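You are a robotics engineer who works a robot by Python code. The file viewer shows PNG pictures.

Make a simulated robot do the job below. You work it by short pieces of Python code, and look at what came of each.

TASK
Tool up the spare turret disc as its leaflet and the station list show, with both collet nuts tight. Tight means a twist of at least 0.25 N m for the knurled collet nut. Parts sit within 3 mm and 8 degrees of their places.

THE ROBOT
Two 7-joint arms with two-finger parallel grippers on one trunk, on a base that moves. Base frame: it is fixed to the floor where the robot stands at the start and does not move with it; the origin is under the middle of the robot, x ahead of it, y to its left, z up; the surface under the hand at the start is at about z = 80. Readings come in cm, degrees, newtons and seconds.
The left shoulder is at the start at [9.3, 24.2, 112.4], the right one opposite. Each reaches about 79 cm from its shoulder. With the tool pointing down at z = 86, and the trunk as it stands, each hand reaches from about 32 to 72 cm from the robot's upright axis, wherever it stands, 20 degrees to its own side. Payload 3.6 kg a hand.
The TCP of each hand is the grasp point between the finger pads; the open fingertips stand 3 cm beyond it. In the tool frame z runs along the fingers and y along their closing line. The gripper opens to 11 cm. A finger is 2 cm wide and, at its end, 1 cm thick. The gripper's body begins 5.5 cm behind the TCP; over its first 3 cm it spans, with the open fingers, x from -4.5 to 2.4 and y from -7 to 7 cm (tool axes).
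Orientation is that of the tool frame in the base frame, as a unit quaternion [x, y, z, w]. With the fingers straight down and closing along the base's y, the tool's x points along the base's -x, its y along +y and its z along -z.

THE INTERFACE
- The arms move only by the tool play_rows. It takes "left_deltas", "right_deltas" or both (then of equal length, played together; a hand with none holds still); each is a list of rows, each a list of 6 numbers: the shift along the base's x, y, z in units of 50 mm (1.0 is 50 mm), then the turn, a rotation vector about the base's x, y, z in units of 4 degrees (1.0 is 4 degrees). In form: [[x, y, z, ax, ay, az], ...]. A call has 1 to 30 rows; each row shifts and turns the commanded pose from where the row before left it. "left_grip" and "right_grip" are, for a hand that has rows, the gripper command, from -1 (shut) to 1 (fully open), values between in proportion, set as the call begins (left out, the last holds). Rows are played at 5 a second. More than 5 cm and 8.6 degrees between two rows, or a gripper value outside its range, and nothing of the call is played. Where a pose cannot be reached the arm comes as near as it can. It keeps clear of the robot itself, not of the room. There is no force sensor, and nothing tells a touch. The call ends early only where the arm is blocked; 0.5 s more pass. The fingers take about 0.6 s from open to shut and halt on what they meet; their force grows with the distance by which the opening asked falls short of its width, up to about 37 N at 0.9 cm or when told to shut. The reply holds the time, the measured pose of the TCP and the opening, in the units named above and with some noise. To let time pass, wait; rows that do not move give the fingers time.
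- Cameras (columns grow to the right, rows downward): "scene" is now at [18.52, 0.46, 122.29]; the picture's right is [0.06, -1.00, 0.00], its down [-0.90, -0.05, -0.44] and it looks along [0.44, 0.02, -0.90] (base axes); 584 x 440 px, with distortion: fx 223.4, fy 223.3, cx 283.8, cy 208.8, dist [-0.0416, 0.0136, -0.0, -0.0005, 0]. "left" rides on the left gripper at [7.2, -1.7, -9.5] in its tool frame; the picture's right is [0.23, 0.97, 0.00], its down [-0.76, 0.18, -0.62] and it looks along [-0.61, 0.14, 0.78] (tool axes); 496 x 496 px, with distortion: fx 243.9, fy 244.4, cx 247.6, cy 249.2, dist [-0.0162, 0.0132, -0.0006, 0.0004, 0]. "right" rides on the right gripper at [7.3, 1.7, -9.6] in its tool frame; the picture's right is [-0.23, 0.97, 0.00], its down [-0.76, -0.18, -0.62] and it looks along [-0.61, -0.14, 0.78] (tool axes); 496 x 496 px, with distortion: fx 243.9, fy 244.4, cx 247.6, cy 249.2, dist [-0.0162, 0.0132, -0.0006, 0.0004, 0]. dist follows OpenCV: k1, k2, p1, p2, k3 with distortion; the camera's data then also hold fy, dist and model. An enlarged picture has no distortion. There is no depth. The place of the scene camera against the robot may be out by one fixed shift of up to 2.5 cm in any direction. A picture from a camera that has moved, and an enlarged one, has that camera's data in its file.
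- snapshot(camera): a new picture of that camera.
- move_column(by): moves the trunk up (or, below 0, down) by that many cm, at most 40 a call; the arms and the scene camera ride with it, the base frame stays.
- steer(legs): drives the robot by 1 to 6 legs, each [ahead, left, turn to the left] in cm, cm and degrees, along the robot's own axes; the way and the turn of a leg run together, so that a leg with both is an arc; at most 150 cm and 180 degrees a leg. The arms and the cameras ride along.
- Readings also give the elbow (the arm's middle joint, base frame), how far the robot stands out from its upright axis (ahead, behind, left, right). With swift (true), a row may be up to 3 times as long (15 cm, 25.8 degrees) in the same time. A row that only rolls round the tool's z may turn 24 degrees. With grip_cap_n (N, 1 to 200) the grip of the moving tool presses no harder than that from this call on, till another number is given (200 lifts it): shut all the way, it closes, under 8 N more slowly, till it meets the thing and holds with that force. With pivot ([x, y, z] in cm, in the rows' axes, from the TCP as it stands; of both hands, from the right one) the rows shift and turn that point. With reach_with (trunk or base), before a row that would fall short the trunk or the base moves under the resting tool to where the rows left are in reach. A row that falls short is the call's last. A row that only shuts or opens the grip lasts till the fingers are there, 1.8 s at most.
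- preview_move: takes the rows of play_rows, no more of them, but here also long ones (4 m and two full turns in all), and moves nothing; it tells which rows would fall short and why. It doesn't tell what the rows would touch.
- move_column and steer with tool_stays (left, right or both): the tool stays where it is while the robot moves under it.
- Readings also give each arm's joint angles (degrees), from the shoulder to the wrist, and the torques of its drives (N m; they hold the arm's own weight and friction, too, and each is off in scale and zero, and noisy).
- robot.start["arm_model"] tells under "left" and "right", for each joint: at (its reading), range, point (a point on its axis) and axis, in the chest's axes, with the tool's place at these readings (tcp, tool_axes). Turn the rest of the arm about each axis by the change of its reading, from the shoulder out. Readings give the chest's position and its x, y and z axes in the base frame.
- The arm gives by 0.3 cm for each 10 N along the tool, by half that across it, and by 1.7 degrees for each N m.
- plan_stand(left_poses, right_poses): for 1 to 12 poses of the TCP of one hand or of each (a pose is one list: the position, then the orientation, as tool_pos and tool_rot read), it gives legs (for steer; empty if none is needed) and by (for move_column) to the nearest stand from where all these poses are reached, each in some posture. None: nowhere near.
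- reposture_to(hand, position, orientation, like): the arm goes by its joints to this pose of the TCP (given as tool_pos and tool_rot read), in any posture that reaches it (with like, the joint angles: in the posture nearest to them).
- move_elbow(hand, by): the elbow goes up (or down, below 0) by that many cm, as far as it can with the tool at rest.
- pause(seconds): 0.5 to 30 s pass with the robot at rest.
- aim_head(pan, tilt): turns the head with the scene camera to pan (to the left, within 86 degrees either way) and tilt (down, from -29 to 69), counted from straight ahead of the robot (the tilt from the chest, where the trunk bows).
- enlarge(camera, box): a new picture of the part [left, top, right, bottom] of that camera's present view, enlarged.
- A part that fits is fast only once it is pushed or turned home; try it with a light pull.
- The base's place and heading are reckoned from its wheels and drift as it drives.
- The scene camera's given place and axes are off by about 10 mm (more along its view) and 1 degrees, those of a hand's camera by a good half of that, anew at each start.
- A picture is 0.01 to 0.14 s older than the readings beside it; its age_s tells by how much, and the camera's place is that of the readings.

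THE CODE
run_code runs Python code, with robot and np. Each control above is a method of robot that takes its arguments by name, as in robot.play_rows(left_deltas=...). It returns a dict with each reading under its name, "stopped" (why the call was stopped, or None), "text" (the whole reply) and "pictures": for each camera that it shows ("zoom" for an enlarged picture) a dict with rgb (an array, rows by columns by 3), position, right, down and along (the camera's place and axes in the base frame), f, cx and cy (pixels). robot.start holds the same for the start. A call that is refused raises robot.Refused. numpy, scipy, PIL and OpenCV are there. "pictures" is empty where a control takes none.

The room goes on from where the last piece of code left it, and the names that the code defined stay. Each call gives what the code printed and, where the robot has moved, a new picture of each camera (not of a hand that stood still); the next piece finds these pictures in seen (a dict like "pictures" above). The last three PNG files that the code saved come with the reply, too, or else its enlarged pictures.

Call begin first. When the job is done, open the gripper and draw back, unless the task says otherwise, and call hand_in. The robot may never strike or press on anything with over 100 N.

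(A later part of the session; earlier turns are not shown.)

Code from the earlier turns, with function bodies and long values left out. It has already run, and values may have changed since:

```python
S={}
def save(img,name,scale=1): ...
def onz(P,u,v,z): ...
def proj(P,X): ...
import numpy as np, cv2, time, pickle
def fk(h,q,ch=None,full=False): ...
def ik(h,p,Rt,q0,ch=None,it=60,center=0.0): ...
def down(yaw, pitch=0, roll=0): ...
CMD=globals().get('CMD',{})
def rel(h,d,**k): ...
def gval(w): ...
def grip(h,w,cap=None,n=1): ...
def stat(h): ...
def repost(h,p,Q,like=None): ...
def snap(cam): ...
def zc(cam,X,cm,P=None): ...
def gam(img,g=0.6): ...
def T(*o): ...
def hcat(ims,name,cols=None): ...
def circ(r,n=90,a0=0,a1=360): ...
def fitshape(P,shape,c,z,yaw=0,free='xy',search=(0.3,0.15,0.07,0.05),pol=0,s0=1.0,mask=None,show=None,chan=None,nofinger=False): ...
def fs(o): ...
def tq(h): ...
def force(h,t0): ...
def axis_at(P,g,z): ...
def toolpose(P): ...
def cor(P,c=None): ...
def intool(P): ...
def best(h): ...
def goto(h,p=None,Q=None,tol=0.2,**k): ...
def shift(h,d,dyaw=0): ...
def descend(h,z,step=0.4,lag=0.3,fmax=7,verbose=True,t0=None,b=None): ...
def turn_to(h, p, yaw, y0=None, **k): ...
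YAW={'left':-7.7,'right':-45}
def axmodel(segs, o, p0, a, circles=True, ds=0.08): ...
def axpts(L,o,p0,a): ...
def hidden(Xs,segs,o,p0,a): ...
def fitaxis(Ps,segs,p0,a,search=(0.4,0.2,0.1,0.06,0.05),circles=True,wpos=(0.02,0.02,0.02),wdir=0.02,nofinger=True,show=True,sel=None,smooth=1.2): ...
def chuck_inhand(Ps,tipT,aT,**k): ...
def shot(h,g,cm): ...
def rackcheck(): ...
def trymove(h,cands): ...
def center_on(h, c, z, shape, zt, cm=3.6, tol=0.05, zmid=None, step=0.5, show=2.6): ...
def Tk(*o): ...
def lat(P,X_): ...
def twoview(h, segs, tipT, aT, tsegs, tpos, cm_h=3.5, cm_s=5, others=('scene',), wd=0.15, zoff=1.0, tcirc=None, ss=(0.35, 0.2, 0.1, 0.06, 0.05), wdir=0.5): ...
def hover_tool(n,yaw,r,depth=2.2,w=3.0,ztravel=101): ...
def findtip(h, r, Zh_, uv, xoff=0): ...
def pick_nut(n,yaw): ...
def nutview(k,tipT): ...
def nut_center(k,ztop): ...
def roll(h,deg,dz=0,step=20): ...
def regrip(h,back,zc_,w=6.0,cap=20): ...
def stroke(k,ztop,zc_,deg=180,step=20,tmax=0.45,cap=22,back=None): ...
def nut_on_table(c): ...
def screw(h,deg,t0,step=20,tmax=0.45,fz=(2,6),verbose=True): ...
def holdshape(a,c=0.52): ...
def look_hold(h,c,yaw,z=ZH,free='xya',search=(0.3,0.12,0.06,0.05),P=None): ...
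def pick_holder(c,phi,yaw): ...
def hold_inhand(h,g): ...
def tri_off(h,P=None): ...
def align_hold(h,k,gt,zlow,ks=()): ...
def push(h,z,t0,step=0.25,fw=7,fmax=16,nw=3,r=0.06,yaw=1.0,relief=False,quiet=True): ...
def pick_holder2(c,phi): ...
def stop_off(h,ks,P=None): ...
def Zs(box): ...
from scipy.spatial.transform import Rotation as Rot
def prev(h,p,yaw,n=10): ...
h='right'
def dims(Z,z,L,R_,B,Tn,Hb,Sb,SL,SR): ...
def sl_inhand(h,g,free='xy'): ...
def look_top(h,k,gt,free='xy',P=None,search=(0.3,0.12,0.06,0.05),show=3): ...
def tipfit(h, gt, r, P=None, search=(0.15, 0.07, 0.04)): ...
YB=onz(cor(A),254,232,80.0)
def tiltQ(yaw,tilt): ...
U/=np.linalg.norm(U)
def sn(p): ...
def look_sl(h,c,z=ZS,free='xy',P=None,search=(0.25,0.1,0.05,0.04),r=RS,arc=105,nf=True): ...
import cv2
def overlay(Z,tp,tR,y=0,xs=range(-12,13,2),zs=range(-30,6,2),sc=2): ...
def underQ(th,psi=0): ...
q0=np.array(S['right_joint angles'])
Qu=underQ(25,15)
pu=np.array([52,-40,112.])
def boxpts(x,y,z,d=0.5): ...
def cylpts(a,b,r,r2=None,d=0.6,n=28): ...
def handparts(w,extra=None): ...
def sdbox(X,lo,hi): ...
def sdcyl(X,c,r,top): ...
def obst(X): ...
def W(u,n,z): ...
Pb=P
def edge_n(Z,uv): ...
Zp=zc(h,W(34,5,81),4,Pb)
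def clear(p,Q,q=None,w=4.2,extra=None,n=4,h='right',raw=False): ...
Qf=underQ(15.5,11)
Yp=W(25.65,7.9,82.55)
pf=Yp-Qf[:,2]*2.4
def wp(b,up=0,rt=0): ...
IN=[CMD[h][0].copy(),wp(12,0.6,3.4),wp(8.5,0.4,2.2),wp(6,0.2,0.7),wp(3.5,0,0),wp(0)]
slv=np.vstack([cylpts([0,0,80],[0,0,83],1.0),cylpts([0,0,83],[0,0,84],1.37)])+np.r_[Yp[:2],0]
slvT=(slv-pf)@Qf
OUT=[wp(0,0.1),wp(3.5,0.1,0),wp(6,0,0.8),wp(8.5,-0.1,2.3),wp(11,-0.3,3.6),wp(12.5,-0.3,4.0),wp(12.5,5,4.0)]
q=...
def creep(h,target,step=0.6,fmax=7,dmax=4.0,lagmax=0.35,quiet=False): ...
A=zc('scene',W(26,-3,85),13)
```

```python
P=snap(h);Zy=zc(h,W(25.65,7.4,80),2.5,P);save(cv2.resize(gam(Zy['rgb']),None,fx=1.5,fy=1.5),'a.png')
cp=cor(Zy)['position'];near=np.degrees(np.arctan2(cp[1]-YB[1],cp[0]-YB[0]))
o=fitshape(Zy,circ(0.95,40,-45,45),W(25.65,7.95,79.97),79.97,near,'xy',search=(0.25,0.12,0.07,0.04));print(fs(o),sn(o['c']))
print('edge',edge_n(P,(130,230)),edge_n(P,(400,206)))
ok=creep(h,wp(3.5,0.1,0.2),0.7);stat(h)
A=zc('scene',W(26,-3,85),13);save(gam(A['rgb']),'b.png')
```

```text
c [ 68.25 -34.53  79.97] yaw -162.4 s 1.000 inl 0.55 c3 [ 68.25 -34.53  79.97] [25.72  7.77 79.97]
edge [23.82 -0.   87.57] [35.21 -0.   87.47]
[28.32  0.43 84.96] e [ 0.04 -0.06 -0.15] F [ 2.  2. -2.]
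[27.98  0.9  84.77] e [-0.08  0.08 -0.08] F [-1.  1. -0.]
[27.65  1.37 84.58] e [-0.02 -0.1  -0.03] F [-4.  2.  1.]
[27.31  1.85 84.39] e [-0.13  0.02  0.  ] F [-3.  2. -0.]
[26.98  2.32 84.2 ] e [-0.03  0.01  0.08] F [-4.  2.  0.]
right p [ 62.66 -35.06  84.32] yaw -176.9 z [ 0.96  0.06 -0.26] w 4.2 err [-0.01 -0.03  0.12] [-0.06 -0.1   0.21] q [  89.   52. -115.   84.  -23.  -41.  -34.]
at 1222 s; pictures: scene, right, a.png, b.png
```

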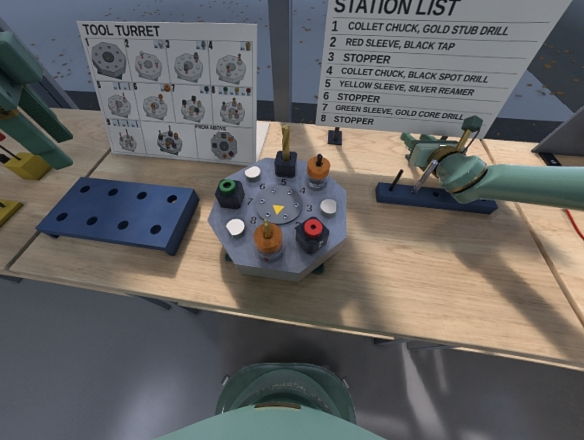

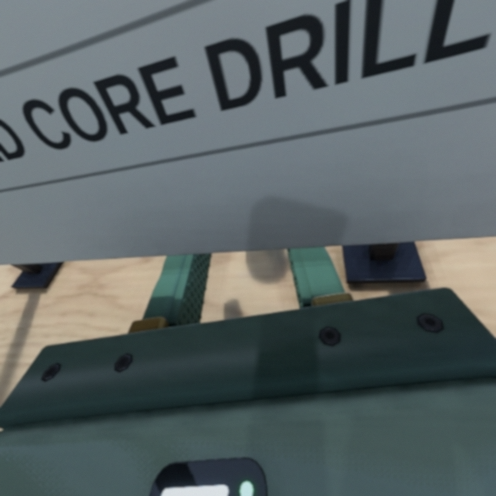

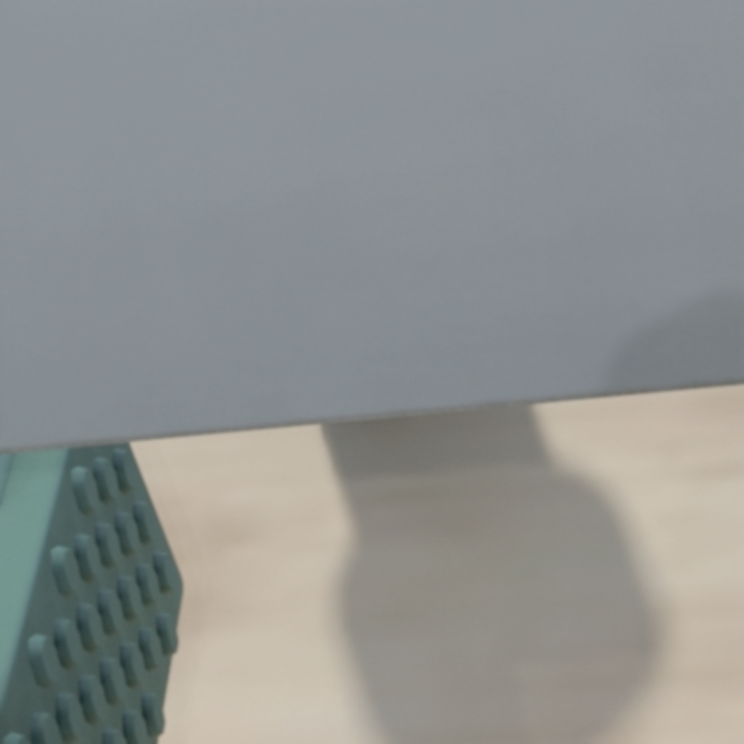

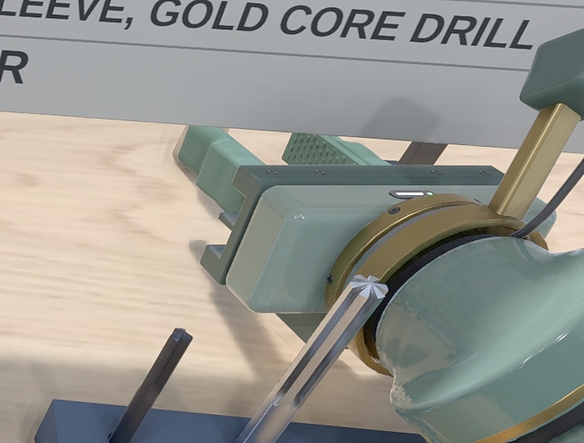

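```python
ok=creep(h,wp(2.4,0.0,0.0),0.4,fmax=6) and creep(h,wp(1.0,0.0,0.0),0.3,fmax=6);stat(h);print(clear(CMD[h][0],Qf,None,n=5)[1])
A=zc('scene',W(26,-3,85),13);save(gam(A['rgb']),'b.png')
```

```text
[26.84  2.67 84.07] e [-0.07  0.04  0.04] F [ 3. -0. -2.]
[26.7   3.01 83.94] e [-0.08 -0.04  0.16] F [ 0.  1. -1.]
[26.57  3.36 83.81] e [-0.11 -0.14  0.14] F [ 1.  0. -2.]
[26.51  3.62 83.74] e [-0.06 -0.08  0.02] F [ 1. -0. -0.]
[26.46  3.89 83.66] e [-0.2  -0.03 -0.06] F [-3.  0.  2.]
[26.41  4.15 83.59] e [-0.1  -0.08 -0.01] F [ 1. -0. -0.]
[26.35  4.42 83.52] e [-0.03 -0.15  0.  ] F [ 1. -0. -1.]
[26.3   4.68 83.44] e [-0.08  0.11  0.08] F [ 0. -0. -1.]
right p [ 65.   -34.54  83.55] yaw -177.0 z [ 0.96  0.06 -0.26] w 4.2 err [-0.11  0.14  0.11] [ 0.01 -0.1   0.12] q [  87.   48. -114.   76.  -26.  -38.  -32.]
body/sign 0.26 box/bench 0.66 wrist/stand 1.04 wrist/reamer 1.10 fing/sign 1.46
at 1226 s; pictures: scene, right, b.png
```

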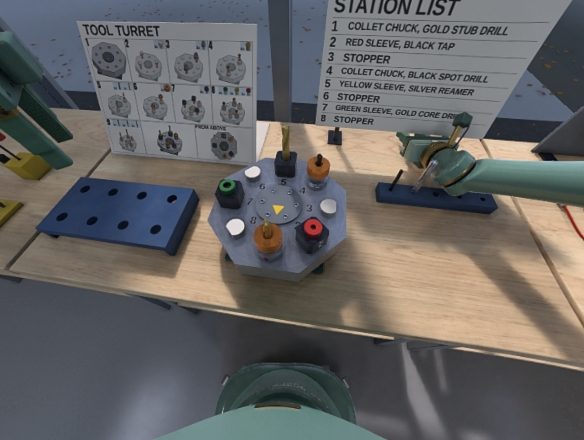

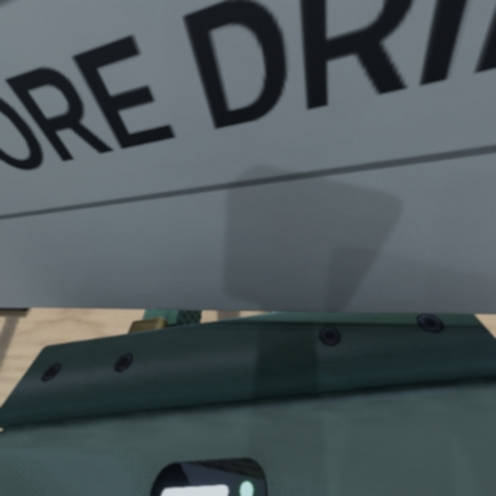

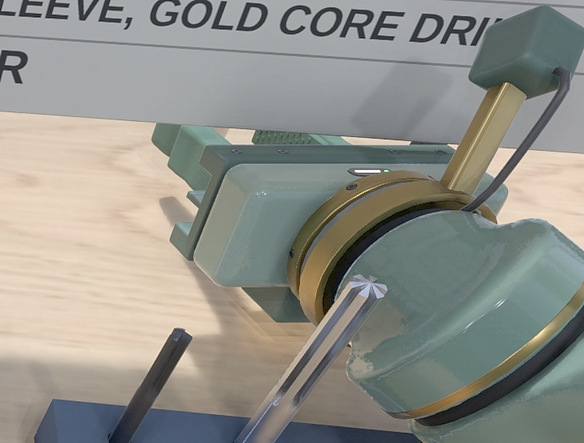

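```python
ok=creep(h,wp(-0.35,0.03,0.0),0.25,fmax=6);stat(h);print(ok,clear(CMD[h][0],Qf,None,n=5)[1])
A=zc('scene',W(26,-3,85),13);save(gam(A['rgb']),'b.png')
```

```text
[26.26  4.9  83.39] e [-0.04 -0.   -0.08] F [0. 1. 0.]
[26.21  5.11 83.33] e [-0.08 -0.04  0.04] F [-4.  1.  1.]
[26.17  5.32 83.28] e [-0.12 -0.05  0.06] F [-2.  2.  1.]
[26.13  5.54 83.23] e [-0.17 -0.07 -0.02] F [-4.  1.  2.]
[26.08  5.75 83.17] e [-0.12 -0.11 -0.06] F [-3.  1.  1.]
[26.04  5.96 83.12] e [-0.15 -0.18  0.06] F [-3. -0.  0.]
right p [ 66.27 -34.75  83.16] yaw -177.3 z [ 0.96  0.06 -0.26] w 4.2 err [-0.14 -0.15  0.04] [-0.1  -0.26 -0.11] q [  88.   45. -115.   72.  -27.  -36.  -29.]
True body/sign 0.23 box/bench 0.34 wrist/stand 0.78 fing/bench 1.20 body/foot 1.24
at 1230 s; pictures: scene, right, b.png
```

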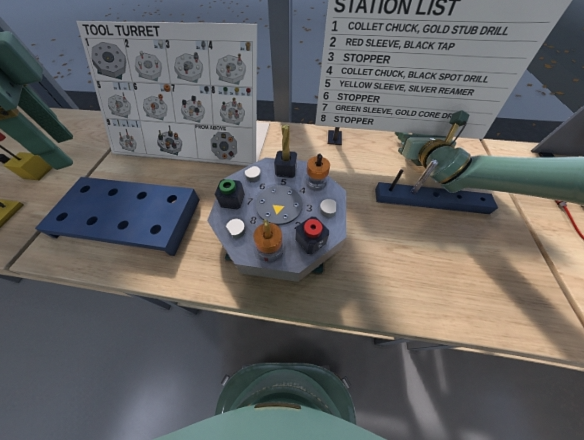

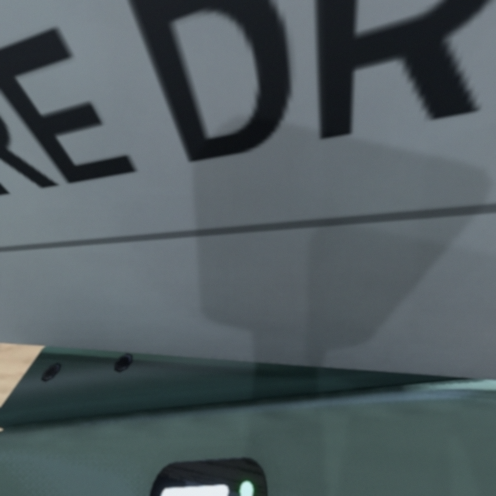

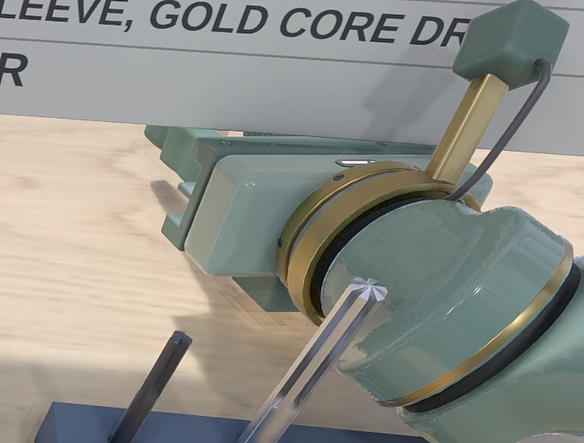

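```python
t0=tq(h);w=grip(h,0,cap=6,n=3);print('w',w,force(h,t0)[:3].round(0))
if w>1.8:
    w=grip(h,0,cap=14,n=2);print('w',w,force(h,t0)[:3].round(0))
A=zc('scene',W(25,3,83),7);save(gam(A['rgb']),'b.png')
```

```text
w 2.69 [ 2.  2. -1.]
w 2.69 [-4.  1.  6.]
at 1233 s; pictures: scene, right, b.png
```

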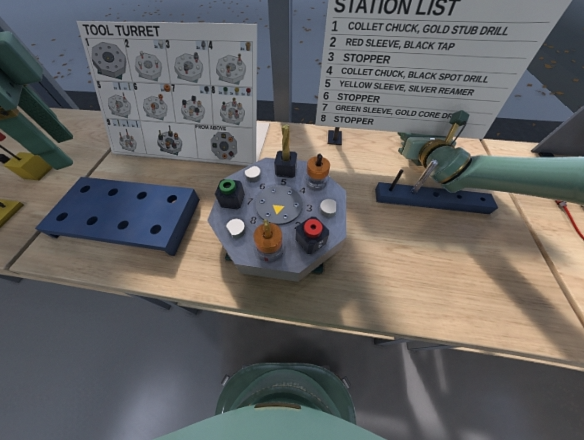

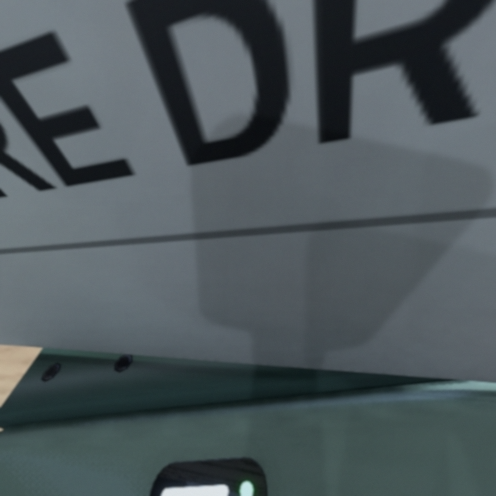

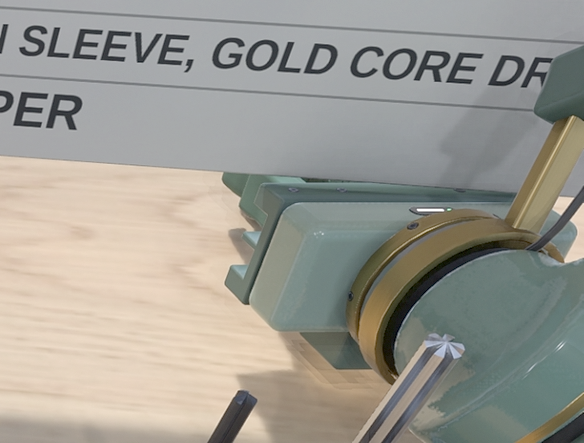

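```python
shift(h,[0,0,0.12])
ok=creep(h,wp(1.0,0.08,0.0),0.3,fmax=11) and creep(h,wp(3.5,0.05,0.3),0.5,fmax=8);print(ok,S['right_width'])
if ok:
    ok=creep(h,wp(6,0.4,1.5),0.7) and creep(h,wp(8.5,0.4,3.1),0.7);print(ok,S['right_width'])
stat(h);Z=shot(h,[0,0,2],3.5);A=zc('scene',W(28,0,84),8);hcat([gam(Z['rgb']),gam(A['rgb'])],'a.png',2)
```

```text
[26.09  5.71 83.29] e [-0.04 -0.13  0.07] F [ 2.  2. -2.]
[26.14  5.45 83.35] e [-0.1  -0.16  0.  ] F [ 3.  2. -3.]
[26.2   5.19 83.41] e [-0.08 -0.12 -0.01] F [ 4.  2. -3.]
[26.25  4.94 83.47] e [-0.06 -0.07  0.13] F [-3.  1.  1.]
[26.3   4.68 83.52] e [ 0.01 -0.03  0.13] F [ 3.  2. -3.]
[26.43  4.29 83.63] e [-0.03 -0.16  0.05] F [-0.  1.  0.]
[26.56  3.9  83.73] e [ 0.04 -0.18 -0.01] F [ 2. -0.  2.]
[26.69  3.5  83.83] e [-0.06 -0.15 -0.04] F [-2. -1.  3.]
[26.82  3.11 83.94] e [-0.04 -0.12  0.  ] F [2. 0. 2.]
[26.95  2.71 84.04] e [ 0.03 -0.12  0.08] F [-1. -2.  4.]
[27.08  2.32 84.15] e [-0.01 -0.14  0.08] F [-1. -1.  4.]
True 2.68
[27.41  1.85 84.35] e [-0.06 -0.13  0.23] F [ 2.  2. -1.]
[27.75  1.37 84.55] e [-0.   -0.22  0.05] F [-0.  0.  0.]
[28.08  0.9  84.75] e [-0.06 -0.13  0.08] F [ 3. -1. -2.]
[28.42  0.43 84.95] e [-0.15 -0.18  0.14] F [ 1. -0.  0.]
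[28.75 -0.05 85.15] e [-0.2  -0.13  0.01] F [ 5.  0. -3.]
[29.17 -0.52 85.28] e [-0.11 -0.14  0.08] F [-4. -2.  4.]
[29.58 -0.99 85.42] e [-0.06 -0.05  0.07] F [-3. -1.  4.]
[30.   -1.46 85.55] e [-0.1  -0.16  0.08] F [-0. -0.  2.]
[30.41 -1.94 85.68] e [-0.16 -0.21 -0.01] F [-4. -1.  7.]
STOP
False 2.68
right p [ 57.84 -38.06  85.67] yaw -177.2 z [ 0.96  0.06 -0.27] w 2.68 err [-0.15 -0.2  -0.01] [-0.18  0.15 -0.01] q [  91.   63. -117.   95.  -25.  -42.  -36.]
at 1251 s; pictures: scene, right, a.png
```

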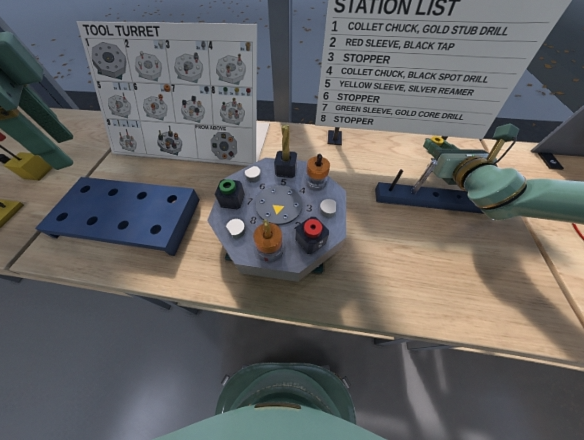

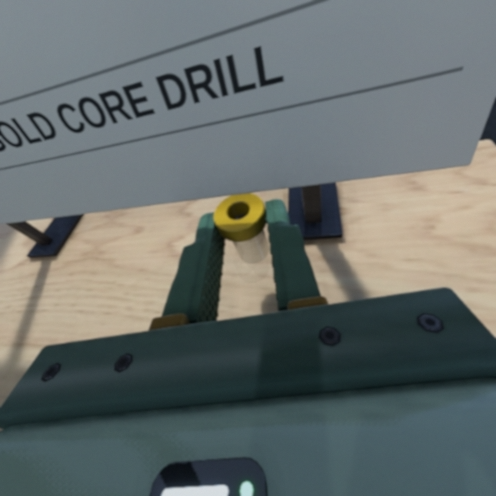

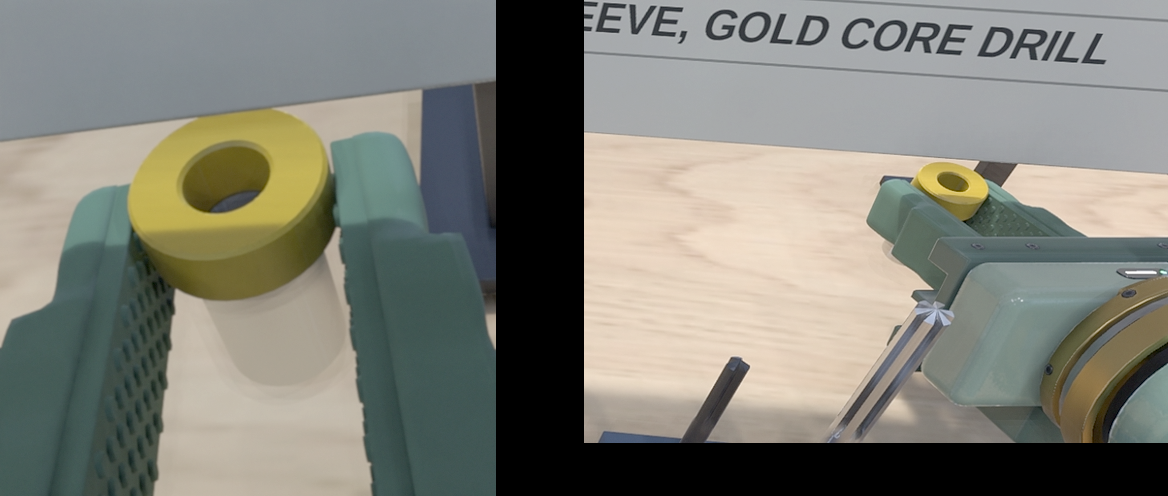

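```python
ok=creep(h,wp(11,0.3,4.0),0.7,fmax=11) and creep(h,wp(12.5,0.7,4.3),0.7,fmax=11);print(ok,S['right_width'])
if ok:
    goto(h,wp(13,4,4.5),Qf,v=1.0);stat(h)
    P=snap(h);tp,tR=toolpose(P);c=tp+tR@np.array([0.85,0,1.9])
    Z=zc(h,c,2.8,P);A=zc('scene',c-[0,0,1.5],4);hcat([gam(Z['rgb']),gam(A['rgb'])],'a.png',2)
```

```text
[30.77 -2.51 85.82] e [-0.13 -0.11 -0.08] F [ 4.  2. -5.]
[31.13 -3.07 85.95] e [-0.18 -0.1  -0.06] F [ 1. -0. -1.]
[31.49 -3.64 86.09] e [-0.15 -0.2   0.03] F [ 3. -2. -2.]
[31.85 -4.21 86.23] e [-0.23 -0.13  0.07] F [ 7.  0. -3.]
[32.21 -4.78 86.37] e [-0.16 -0.05 -0.09] F [ 4. -0.  0.]
[32.4  -5.25 86.63] e [ 0.01 -0.16  0.07] F [ 0. -0. -0.]
[32.6  -5.72 86.89] e [ 0.03 -0.11  0.04] F [-0. -2. -0.]
[32.79 -6.19 87.16] e [-0.06 -0.08  0.03] F [ 3. -0. -2.]
True 2.68
right p [ 52.92 -39.83  90.72] yaw -177.4 z [ 0.96  0.06 -0.26] w 2.68 err [-0.02  0.04  0.13] [-0.03 -0.09 -0.2 ] q [  98.   76. -119.  110.  -20.  -40.  -46.]
at 1261 s; pictures: scene, right, a.png
```

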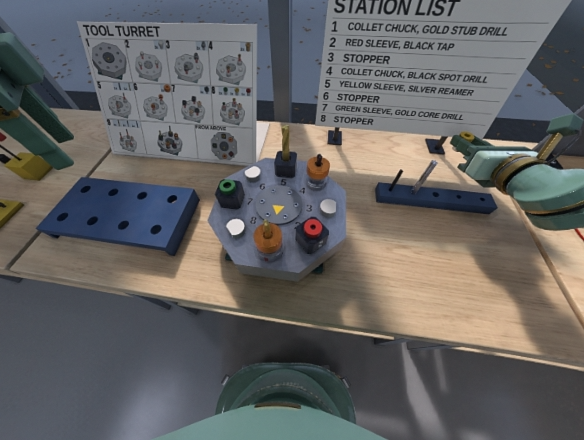

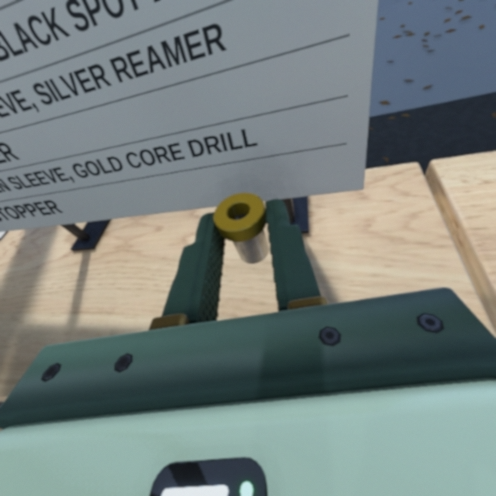

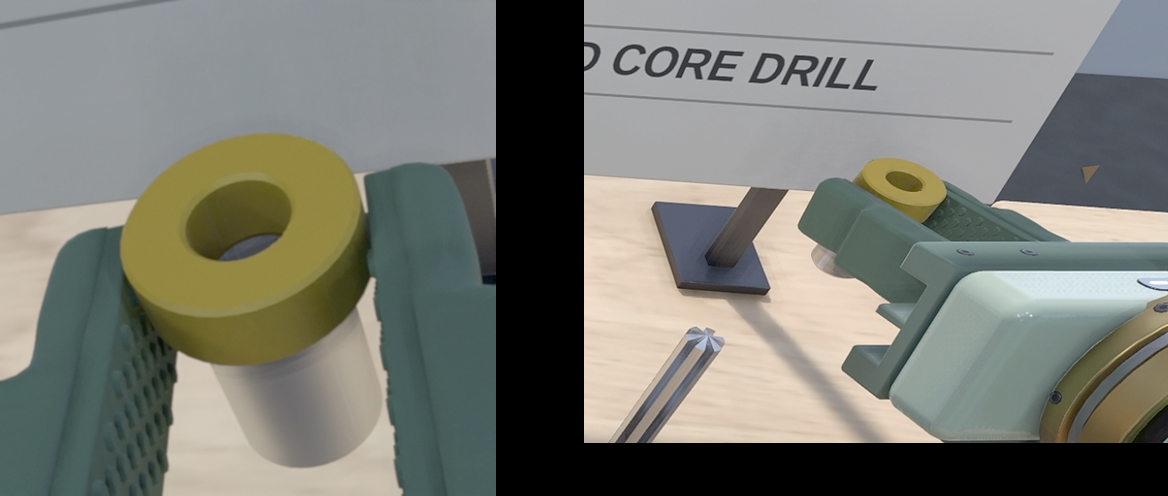

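```python
from scipy.optimize import least_squares
pg=wp(-0.35,0.03,0);bT=Qf.T@(np.r_[Yp[:2],80]-pg);aT=Qf.T@np.array([0,0,1.]);print(bT,aT)
N=intool(Z)
def circpts(c,a,r,n=360):
    e=np.cross(a,[0,1,0]);e/=np.linalg.norm(e);f=np.cross(a,e);an=np.arange(n)*2*np.pi/n;return c+r*(np.outer(np.cos(an),e)+np.outer(np.sin(an),f))
def pj(N,X):
    D=X-N['position'];return np.stack([N['cx']+N['f']*(D@N['right'])/(D@N['along']),N['cy']+N['f']*(D@N['down'])/(D@N['along'])],1)
def draw(N,im,b,a,sc=2):
    im=cv2.resize(gam(im),None,fx=sc,fy=sc)
    for s,r in ((0.05,0.98),(3.0,0.98),(3.05,1.35),(3.95,1.35),(4.0,0.68)):
        for u,v in pj(N,circpts(b+a*s,a,r,60)):cv2.circle(im,(int(u*sc+.5*sc),int(v*sc+.5*sc)),1,(255,0,0),-1)
    return im
obs=[((3.95,1.35),[(121,245),(150,187),(200,149),(272,133),(330,148),(358,180)]),((3.05,1.35),[(170,350),(230,365),(300,352),(350,315)]),((0.05,0.98),[(265,455),(305,467),(350,453),(376,425)])]
def res(x):
    b=x[:3];a=np.array([1,x[3],x[4]]);a/=np.linalg.norm(a);r=[]
    for (s,rr),pts in obs:
        C=pj(N,circpts(b+a*s,a,rr,720))
        r+=[np.min(np.linalg.norm(C-np.array(p),axis=1)) for p in pts]
    r.append((b+a*3.3)[1]*100);return np.array(r)
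x=least_squares(res,np.r_[bT,aT[1]/aT[0],aT[2]/aT[0]],diff_step=1e-3,x_scale=[1,1,1,.1,.1]).x;b=x[:3];a=np.array([1,x[3],x[4]]);a/=np.linalg.norm(a)
print(b,a,res(x).round(1),'world axis',(Qf@a).round(3))
tp,tR=toolpose(Z)
hcat([draw(N,Z['rgb'],b,a,1.5) if False else draw(N,Z['rgb'],b,a),draw(cor(A),A['rgb'],tp+tR@b,tR@a)],'a.png',2)
```

```text
[-2.49  0.13  2.73] [ 0.96 -0.05 -0.26]
[-2.49  0.08  3.04] [ 0.95 -0.02 -0.31] [2.  2.3 1.9 1.4 1.5 3.6 5.4 2.2 1.6 0.6 0.6 0.8 0.9 0.4 0. ] world axis [-0.05 -0.03  1.  ]
at 1261 s; pictures: none, as the robot has not moved
```

```python
im1=draw(N,Z['rgb'],b,a);im2=draw(cor(A),A['rgb'],tp+tR@b,tR@a)
hcat([im1[200:992,100:900],im2[200:700,300:900]],'c.png',2)
ax_=np.cross(Qf@a,[0,0,1]);Qs=Rot.from_rotvec(ax_/np.linalg.norm(ax_)*np.arcsin(np.linalg.norm(ax_))).as_matrix()@Qf
print(Qs.round(3),Qs@a)
slvT=np.vstack([cylpts(b,b+a*3,1.0),cylpts(b+a*3,b+a*4,1.37)])
for xy in ([37,-42],[36,-47],[38,-49]):
    p=np.r_[xy,80]-Qs@b;q,t=clear(p,Qs,None,w=4.2,extra=slvT,n=5);print(p,q.round(0),t,fk(h,q,None,True)[2][3].round(0))
```

```text
[[ 0.31  0.05  0.95]
 [-0.01 -1.    0.05]
 [ 0.95 -0.02 -0.31]] [-0.  0.  1.]
[ 34.88 -42.1   83.31] [  84.   95. -130.  125.  -49.  -52.  -28.] held/bench 0.00 box/bench 0.95 fing/bench 1.36 body/bench 2.60 ring/bench 2.95 [  2. -55. 111.]
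[ 33.88 -47.1   83.31] [  88.  101. -131.  119.  -64.  -43.  -18.] held/bench 0.00 box/bench 0.95 fing/bench 1.36 body/bench 2.60 ring/bench 2.95 [ -1. -55. 112.]
[ 35.88 -49.1   83.31] [  88.  100. -129.  114.  -67.  -40.  -14.] held/bench 0.00 box/bench 0.95 fing/bench 1.36 body/bench 2.60 fing/stand 2.81 [ -0. -55. 111.]
at 1261 s; pictures: c.png
```

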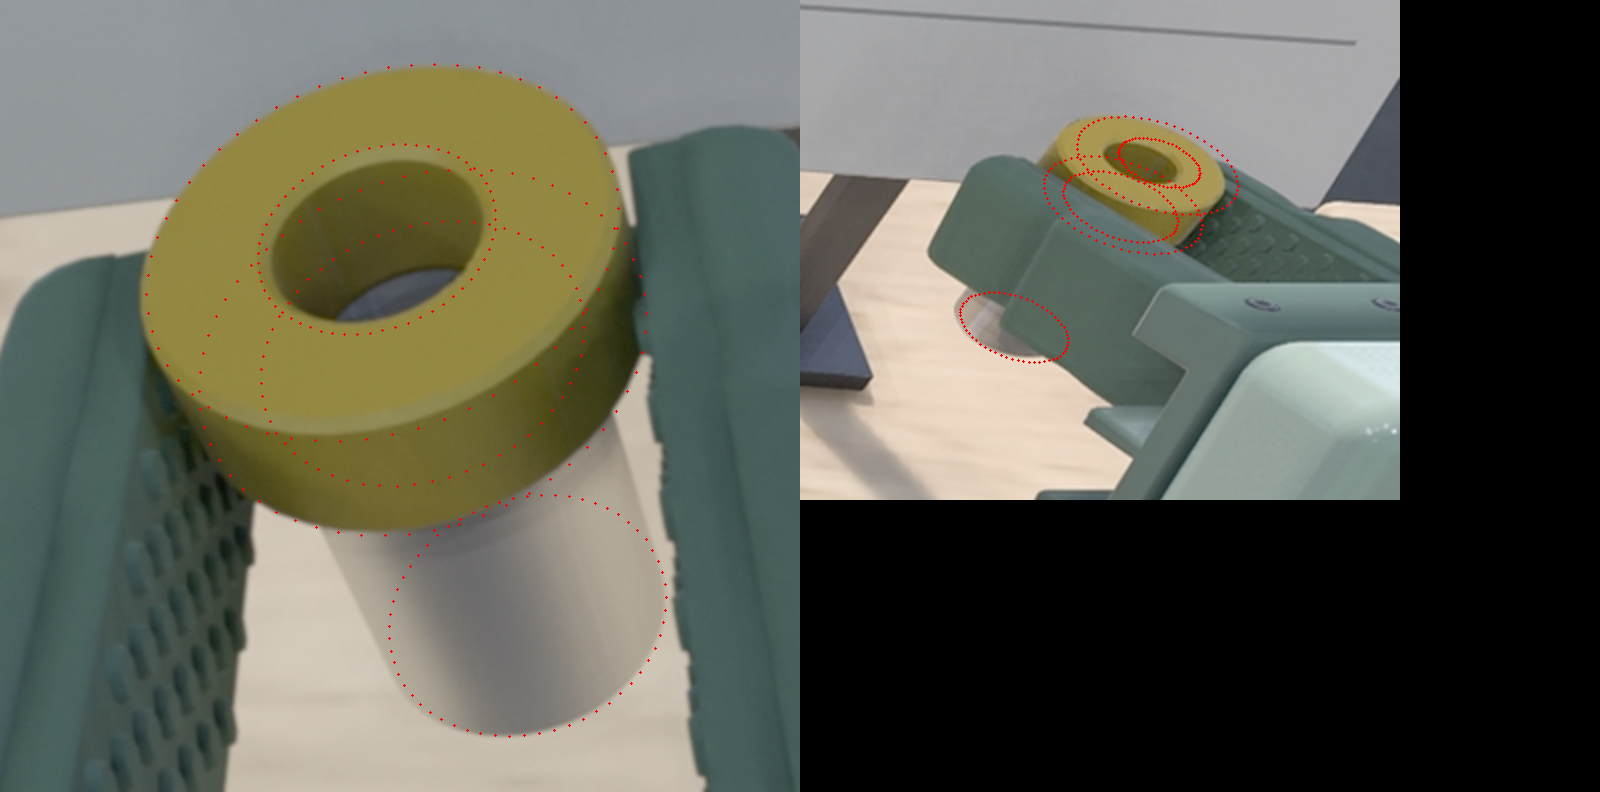

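```python
ps=np.r_[37,-42.3,80]-Qs@b
goto(h,[51,-42.4,91],Qs,v=1.0,w=2);goto(h,[ps[0],ps[1],90],Qs,v=1.5);goto(h,ps+[0,0,1.0],Qs,v=1.0);stat(h)
t0=tq(h);r=push(h,ps[2]-0.5,t0,step=0.15,fw=6,fmax=6,nw=0,quiet=False);stat(h)
Z=shot(h,b+a*2,3);A=zc('scene',[37,-42.3,82],5);hcat([gam(Z['rgb']),gam(A['rgb'])],'a.png',2)
```

```text
right p [ 34.86 -42.32  84.45] yaw -177.3 z [ 0.95  0.05 -0.31] w 2.68 err [-0.02  0.08  0.14] [ 0.33  0.22 -0.05] q [  98.   98. -141.  126.  -50.  -48.  -32.]
cmd 84.31 z 84.44 F [0. 0. 0.]
cmd 84.16 z 84.24 F [-2.  1.  0.]
cmd 84.01 z 84.07 F [ 0.  1. -1.]
cmd 83.86 z 83.87 F [ 0.  2. -1.]
cmd 83.71 z 83.78 F [-2.  1. -0.]
cmd 83.56 z 83.61 F [ 2.  4. -4.]
cmd 83.41 z 83.54 F [ 1.  1. -2.]
cmd 83.26 z 83.34 F [ 1.  4. -4.]
cmd 83.11 z 83.28 F [-2.  3.  4.]
cmd 82.96 z 83.28 F [0. 3. 1.]
cmd 82.81 z 83.26 F [-2.  2.  7.]
right p [ 34.89 -42.18  83.22] yaw -177.3 z [ 0.95  0.05 -0.3 ] w 2.69 err [0.01 0.22 0.41] [ 0.19 -0.77 -0.04] q [  93.   93. -140.  123.  -51.  -54.  -25.]
at 1275 s; pictures: scene, right, a.png
```

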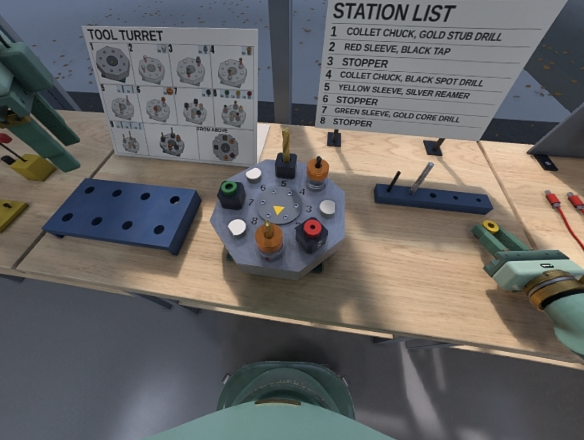

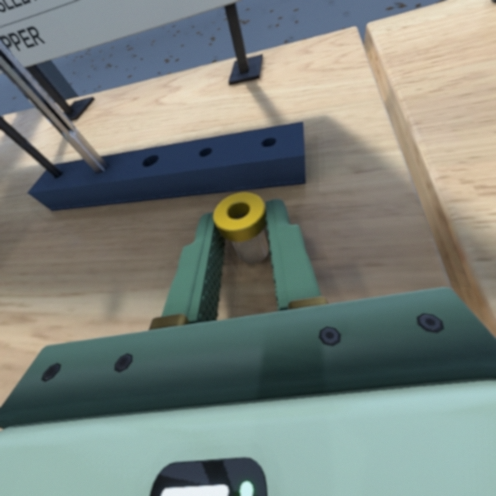

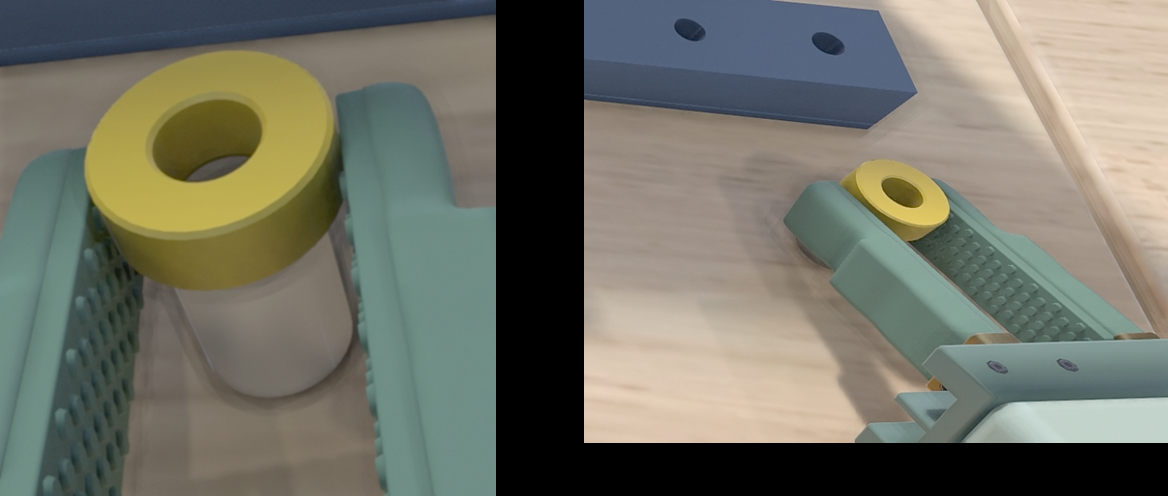

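```python
shift(h,[0,0,0.38]);print(force(h,t0)[:3].round(0),best(h)[0]);print(grip(h,4.8,n=2))
Z=shot(h,b+a*2,3)
rel(h,[0,0,4],v=0.7);print(S['chest position'])
A=zc('scene',[37,-42.3,82],5);hcat([gam(Z['rgb']),gam(A['rgb'])],'a.png',2)
```

```text
[ 1.  4. -5.] [ 34.8  -42.27  83.35]
4.8
[0.76, -0.02, 114.41]
at 1279 s; pictures: scene, right, a.png
```

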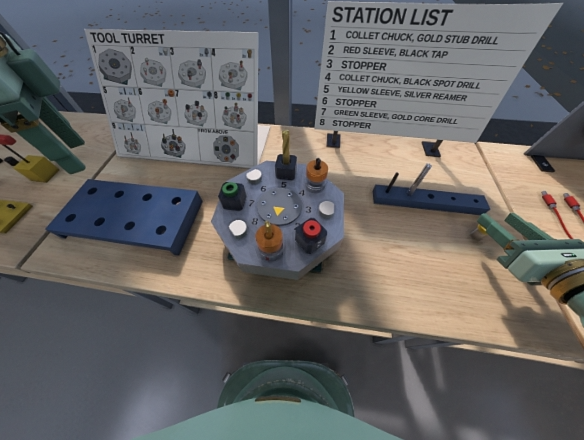

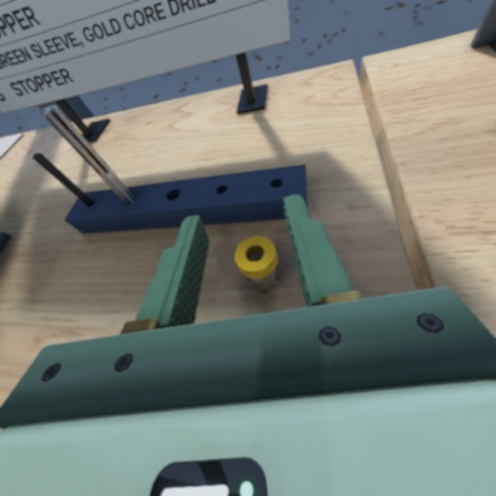

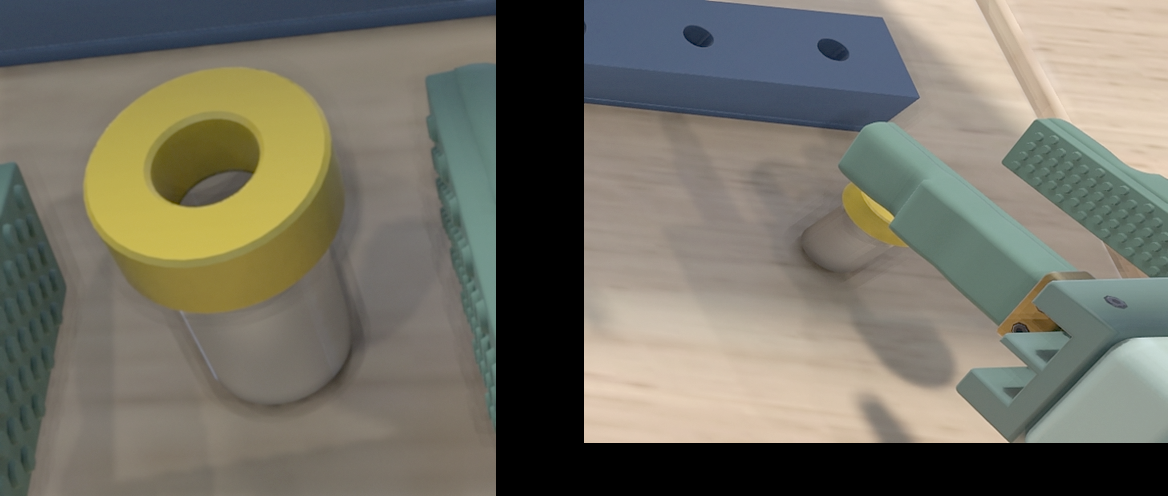

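```python
goto(h,[37,-43,94],Qs,v=1.5);goto(h,[46,-43,102],Qs,v=2);goto(h,pu,Qu,v=2,w=4);stat(h)
qa=np.array(S['right_joint angles']);qb,e=ik(h,np.array([38,-42,112.]),down(-188),q0,it=100);print(qb,e)
for s in np.linspace(0,1,11):
    p,R_,pts,ax=fk(h,qa+(qb-qa)*s,None,True);print(round(s,1),'tip',(p+R_[:,2]*3).round(0),'cam',(p+R_@[9,1.7,-11.7]).round(0),'wr',pts[5].round(0),'el',pts[3].round(0))
```

```text
right p [ 52.08 -40.01 112.  ] yaw -174.0 z [ 0.9   0.14 -0.41] w 4.8 err [ 0.08 -0.01 -0.  ] [-0.32 -0.19  0.15] q [  82.   83.  -56.  115.   77.  -52. -127.]
[ 133.95   71.66  -96.32   99.8  -134.46  146.84  -20.78] 2.655346148198968e-07
0.0 tip [ 55. -40. 111.] cam [ 45. -44. 125.] wr [ 35. -43. 120.] el [  9. -55. 112.]
0.1 tip [ 57. -38. 119.] cam [ 44. -44. 129.] wr [ 35. -43. 121.] el [ 10. -55. 113.]
0.2 tip [ 56. -35. 126.] cam [ 42. -44. 131.] wr [ 36. -43. 121.] el [ 11. -55. 113.]
0.3 tip [ 53. -30. 129.] cam [ 41. -42. 133.] wr [ 36. -43. 122.] el [ 11. -54. 113.]
0.4 tip [ 49. -25. 128.] cam [ 41. -39. 134.] wr [ 37. -42. 123.] el [ 12. -54. 114.]
0.5 tip [ 45. -22. 124.] cam [ 41. -36. 133.] wr [ 37. -42. 124.] el [ 13. -54. 115.]
0.6 tip [ 43. -22. 118.] cam [ 43. -33. 131.] wr [ 38. -42. 126.] el [ 13. -54. 116.]
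0.7 tip [ 42. -26. 113.] cam [ 44. -33. 128.] wr [ 38. -42. 127.] el [ 13. -54. 116.]
0.8 tip [ 41. -31. 109.] cam [ 46. -35. 125.] wr [ 38. -42. 128.] el [ 14. -53. 117.]
0.9 tip [ 40. -37. 108.] cam [ 48. -39. 123.] wr [ 38. -42. 130.] el [ 14. -53. 118.]
1.0 tip [ 38. -42. 109.] cam [ 47. -45. 124.] wr [ 38. -42. 131.] el [ 14. -53. 119.]
at 1285 s; pictures: scene, right
```

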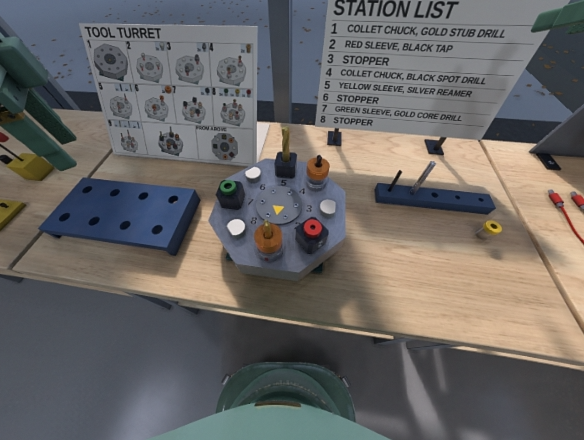

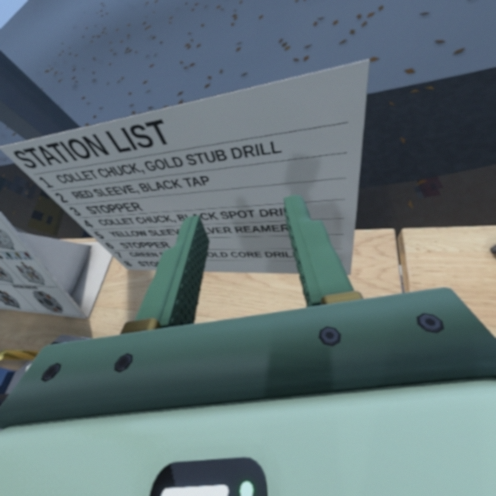

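```python
r=repost(h,np.array([38,-42,112.]),down(-188),like=[float(x) for x in qb]);stat(h);YAW['right']=-188
h='left';print(YAW,CMD['left'][0]);stat(h)
turn_to(h,[42,18,110],-60,v=2.5,grip=gval(3.8));turn_to(h,[48.55,-0.78,110],-30,v=2.0);goto(h,[48.55,-0.78,104],v=1.2);stat(h)
P=snap(h);Zc=zc(h,[48.55,-0.78,94.5],4.2,P);A=zc('scene',[48.55,-0.78,94.5],5.5)
hcat([gam(Zc['rgb']),gam(A['rgb'])],'a.png',2)
```

```text
right p [ 37.94 -41.99 111.97] yaw 172.1 z [-0.  0. -1.] w 4.8 err [-0.06  0.01 -0.03] [0.01 0.11 0.09] q [ 138.   72. -100.  100. -133.  147.  -21.]
{'left': -60, 'right': -188} [ 38.16  29.71 105.08]
left p [ 38.29  29.8  104.92] yaw -60.0 z [-0.  0. -1.] w 5.24 err [ 0.13  0.09 -0.16] [-0.01 -0.14 -0.08] q [ 122.   63.  -92.  115.  149. -125.   37.]
left p [ 48.76  -0.87 103.86] yaw -30.0 z [ 0.    0.01 -1.  ] w 3.83 err [ 0.21 -0.09 -0.14] [ 0.3  -0.2  -0.02] q [ 122.    4. -101.   69.  146. -108.   67.]
at 1297 s; pictures: scene, right, left, a.png
```

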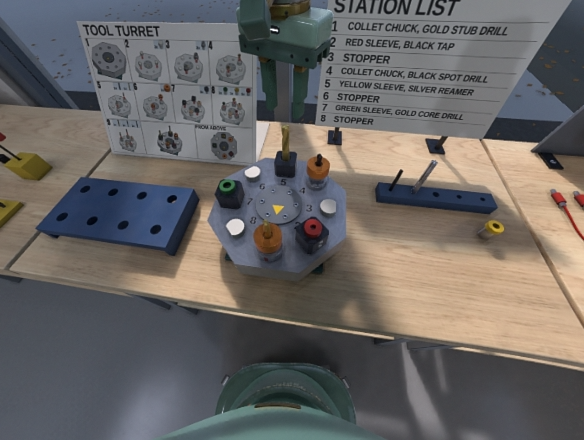

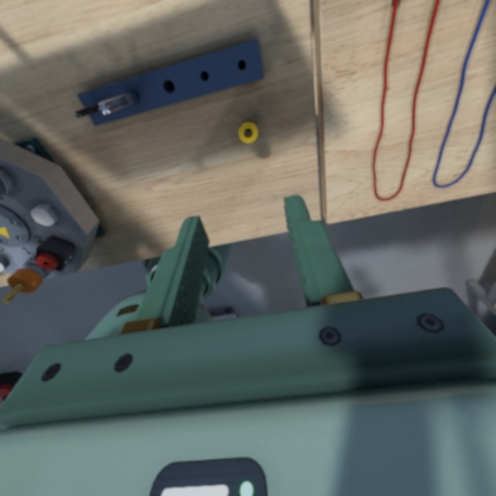

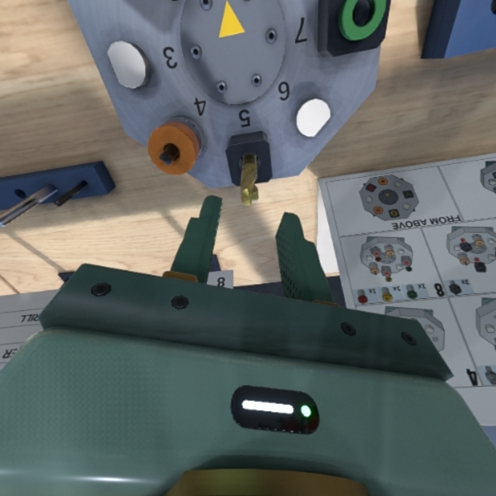

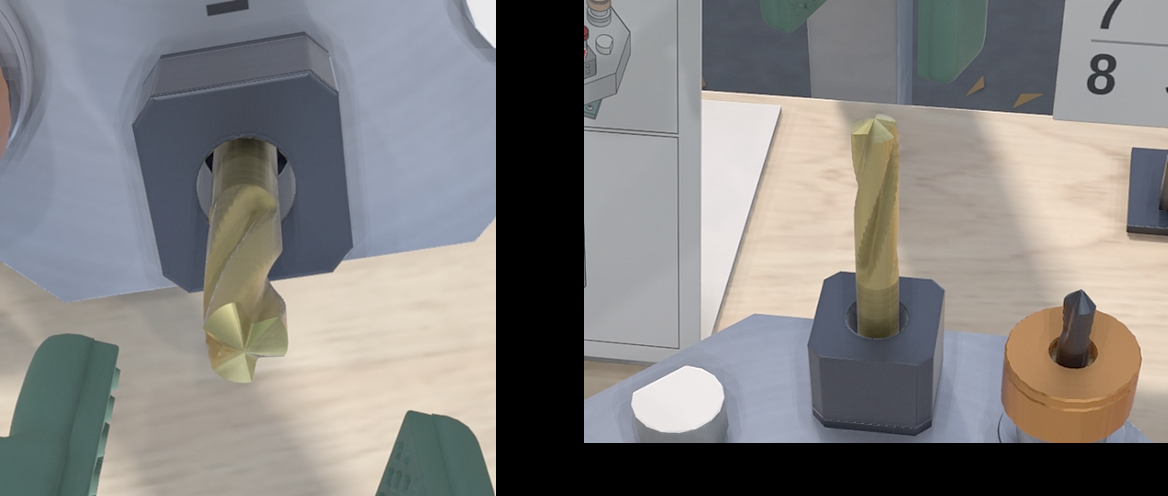

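```python
print(T((Zc,244,347),(A,291,119)),onz(cor(Zc),244,347,98.6))
o=look_top(h,5,np.array([0,0,10.]),P=P)
c=onz(cor(Zc),244,347,98.6);tp,tR=toolpose(Zc);e=c[:2]-axis_at(P,np.array([0,0,5.]),97.5)[:2];print(e)
shift(h,np.r_[e,-1.8]);ok=descend(h,99.2,step=0.6,verbose=1);stat(h)
Zc=shot(h,[0,0,2.5],2.6);print(proj(intool(Zc),np.array([0,0,0.6])));save(gam(Zc['rgb']),'a.png')
```

```text
(array([48.67, -0.87, 98.22]), [0.07, 0.07]) [48.51 -0.89 98.6 ]
c [48.65 -0.92 90.85] yaw 352.3 s 1.000 inl 0.70 c3 [48.65 -0.92 90.85] e [-0.04 -0.11]
[-0.16 -0.05]
cmd 99.20 z 99.19 lag 0.07 F [-0.  2.  1.]
free
left p [48.56 -0.93 99.14] yaw -30.0 z [ 0.  0. -1.] w 3.83 err [ 0.17 -0.1  -0.06] [ 0.19 -0.17 -0.02] q [ 117.    5. -102.   72.  139. -102.   67.]
[251.14 343.56]
at 1301 s; pictures: scene, left, a.png
```

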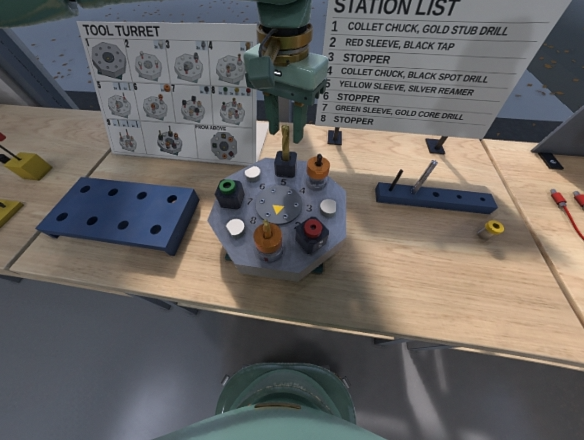

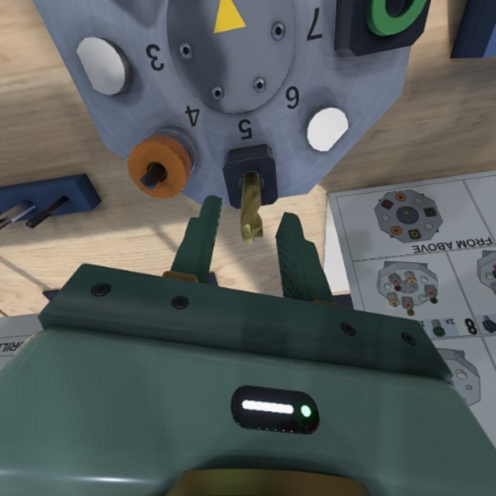

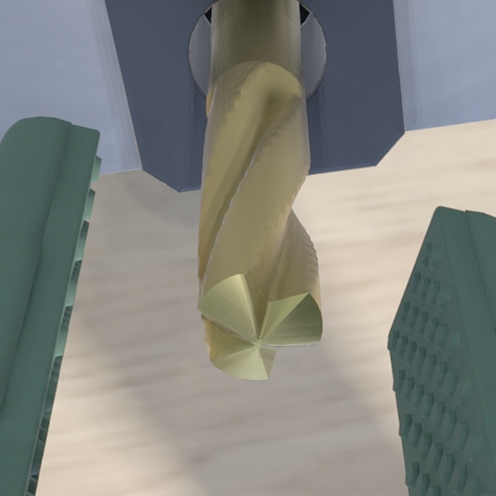

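```python
shift(h,down(-30)[:,1]*0.07);print('w',grip(h,0,cap=14));zgL=best(h)[0][2];t0=tq(h)
shift(h,[0,0,1]);print(force(h,t0)[:3].round(0));rel(h,[0,0,4],v=1.0)
gcL=np.array([0,0,zgL-87.85]);print(gcL);g,Zt=tipfit(h,gcL,0.6,search=(0.3,0.15,0.07,0.04))
rel(h,[0,0,6],v=2);turn_to(h,[42,28,110],-60,v=2.0);stat(h)
Zt=shot(h,[0,0,7],3.4);save(gam(Zt['rgb']),'a.png')
```

```text
w 1.35
[-0. -0.  0.]
[ 0.    0.   11.28]
tip in tool [-0.09 -0.03 11.28] inl 0.70
left p [ 42.03  27.99 110.19] yaw -60.0 z [ 0. -0. -1.] w 1.34 err [ 0.03 -0.01  0.19] [-0.06 -0.1  -0.  ] q [ 128.   54.  -94.  102.  156. -130.   37.]
at 1312 s; pictures: scene, left, a.png
```

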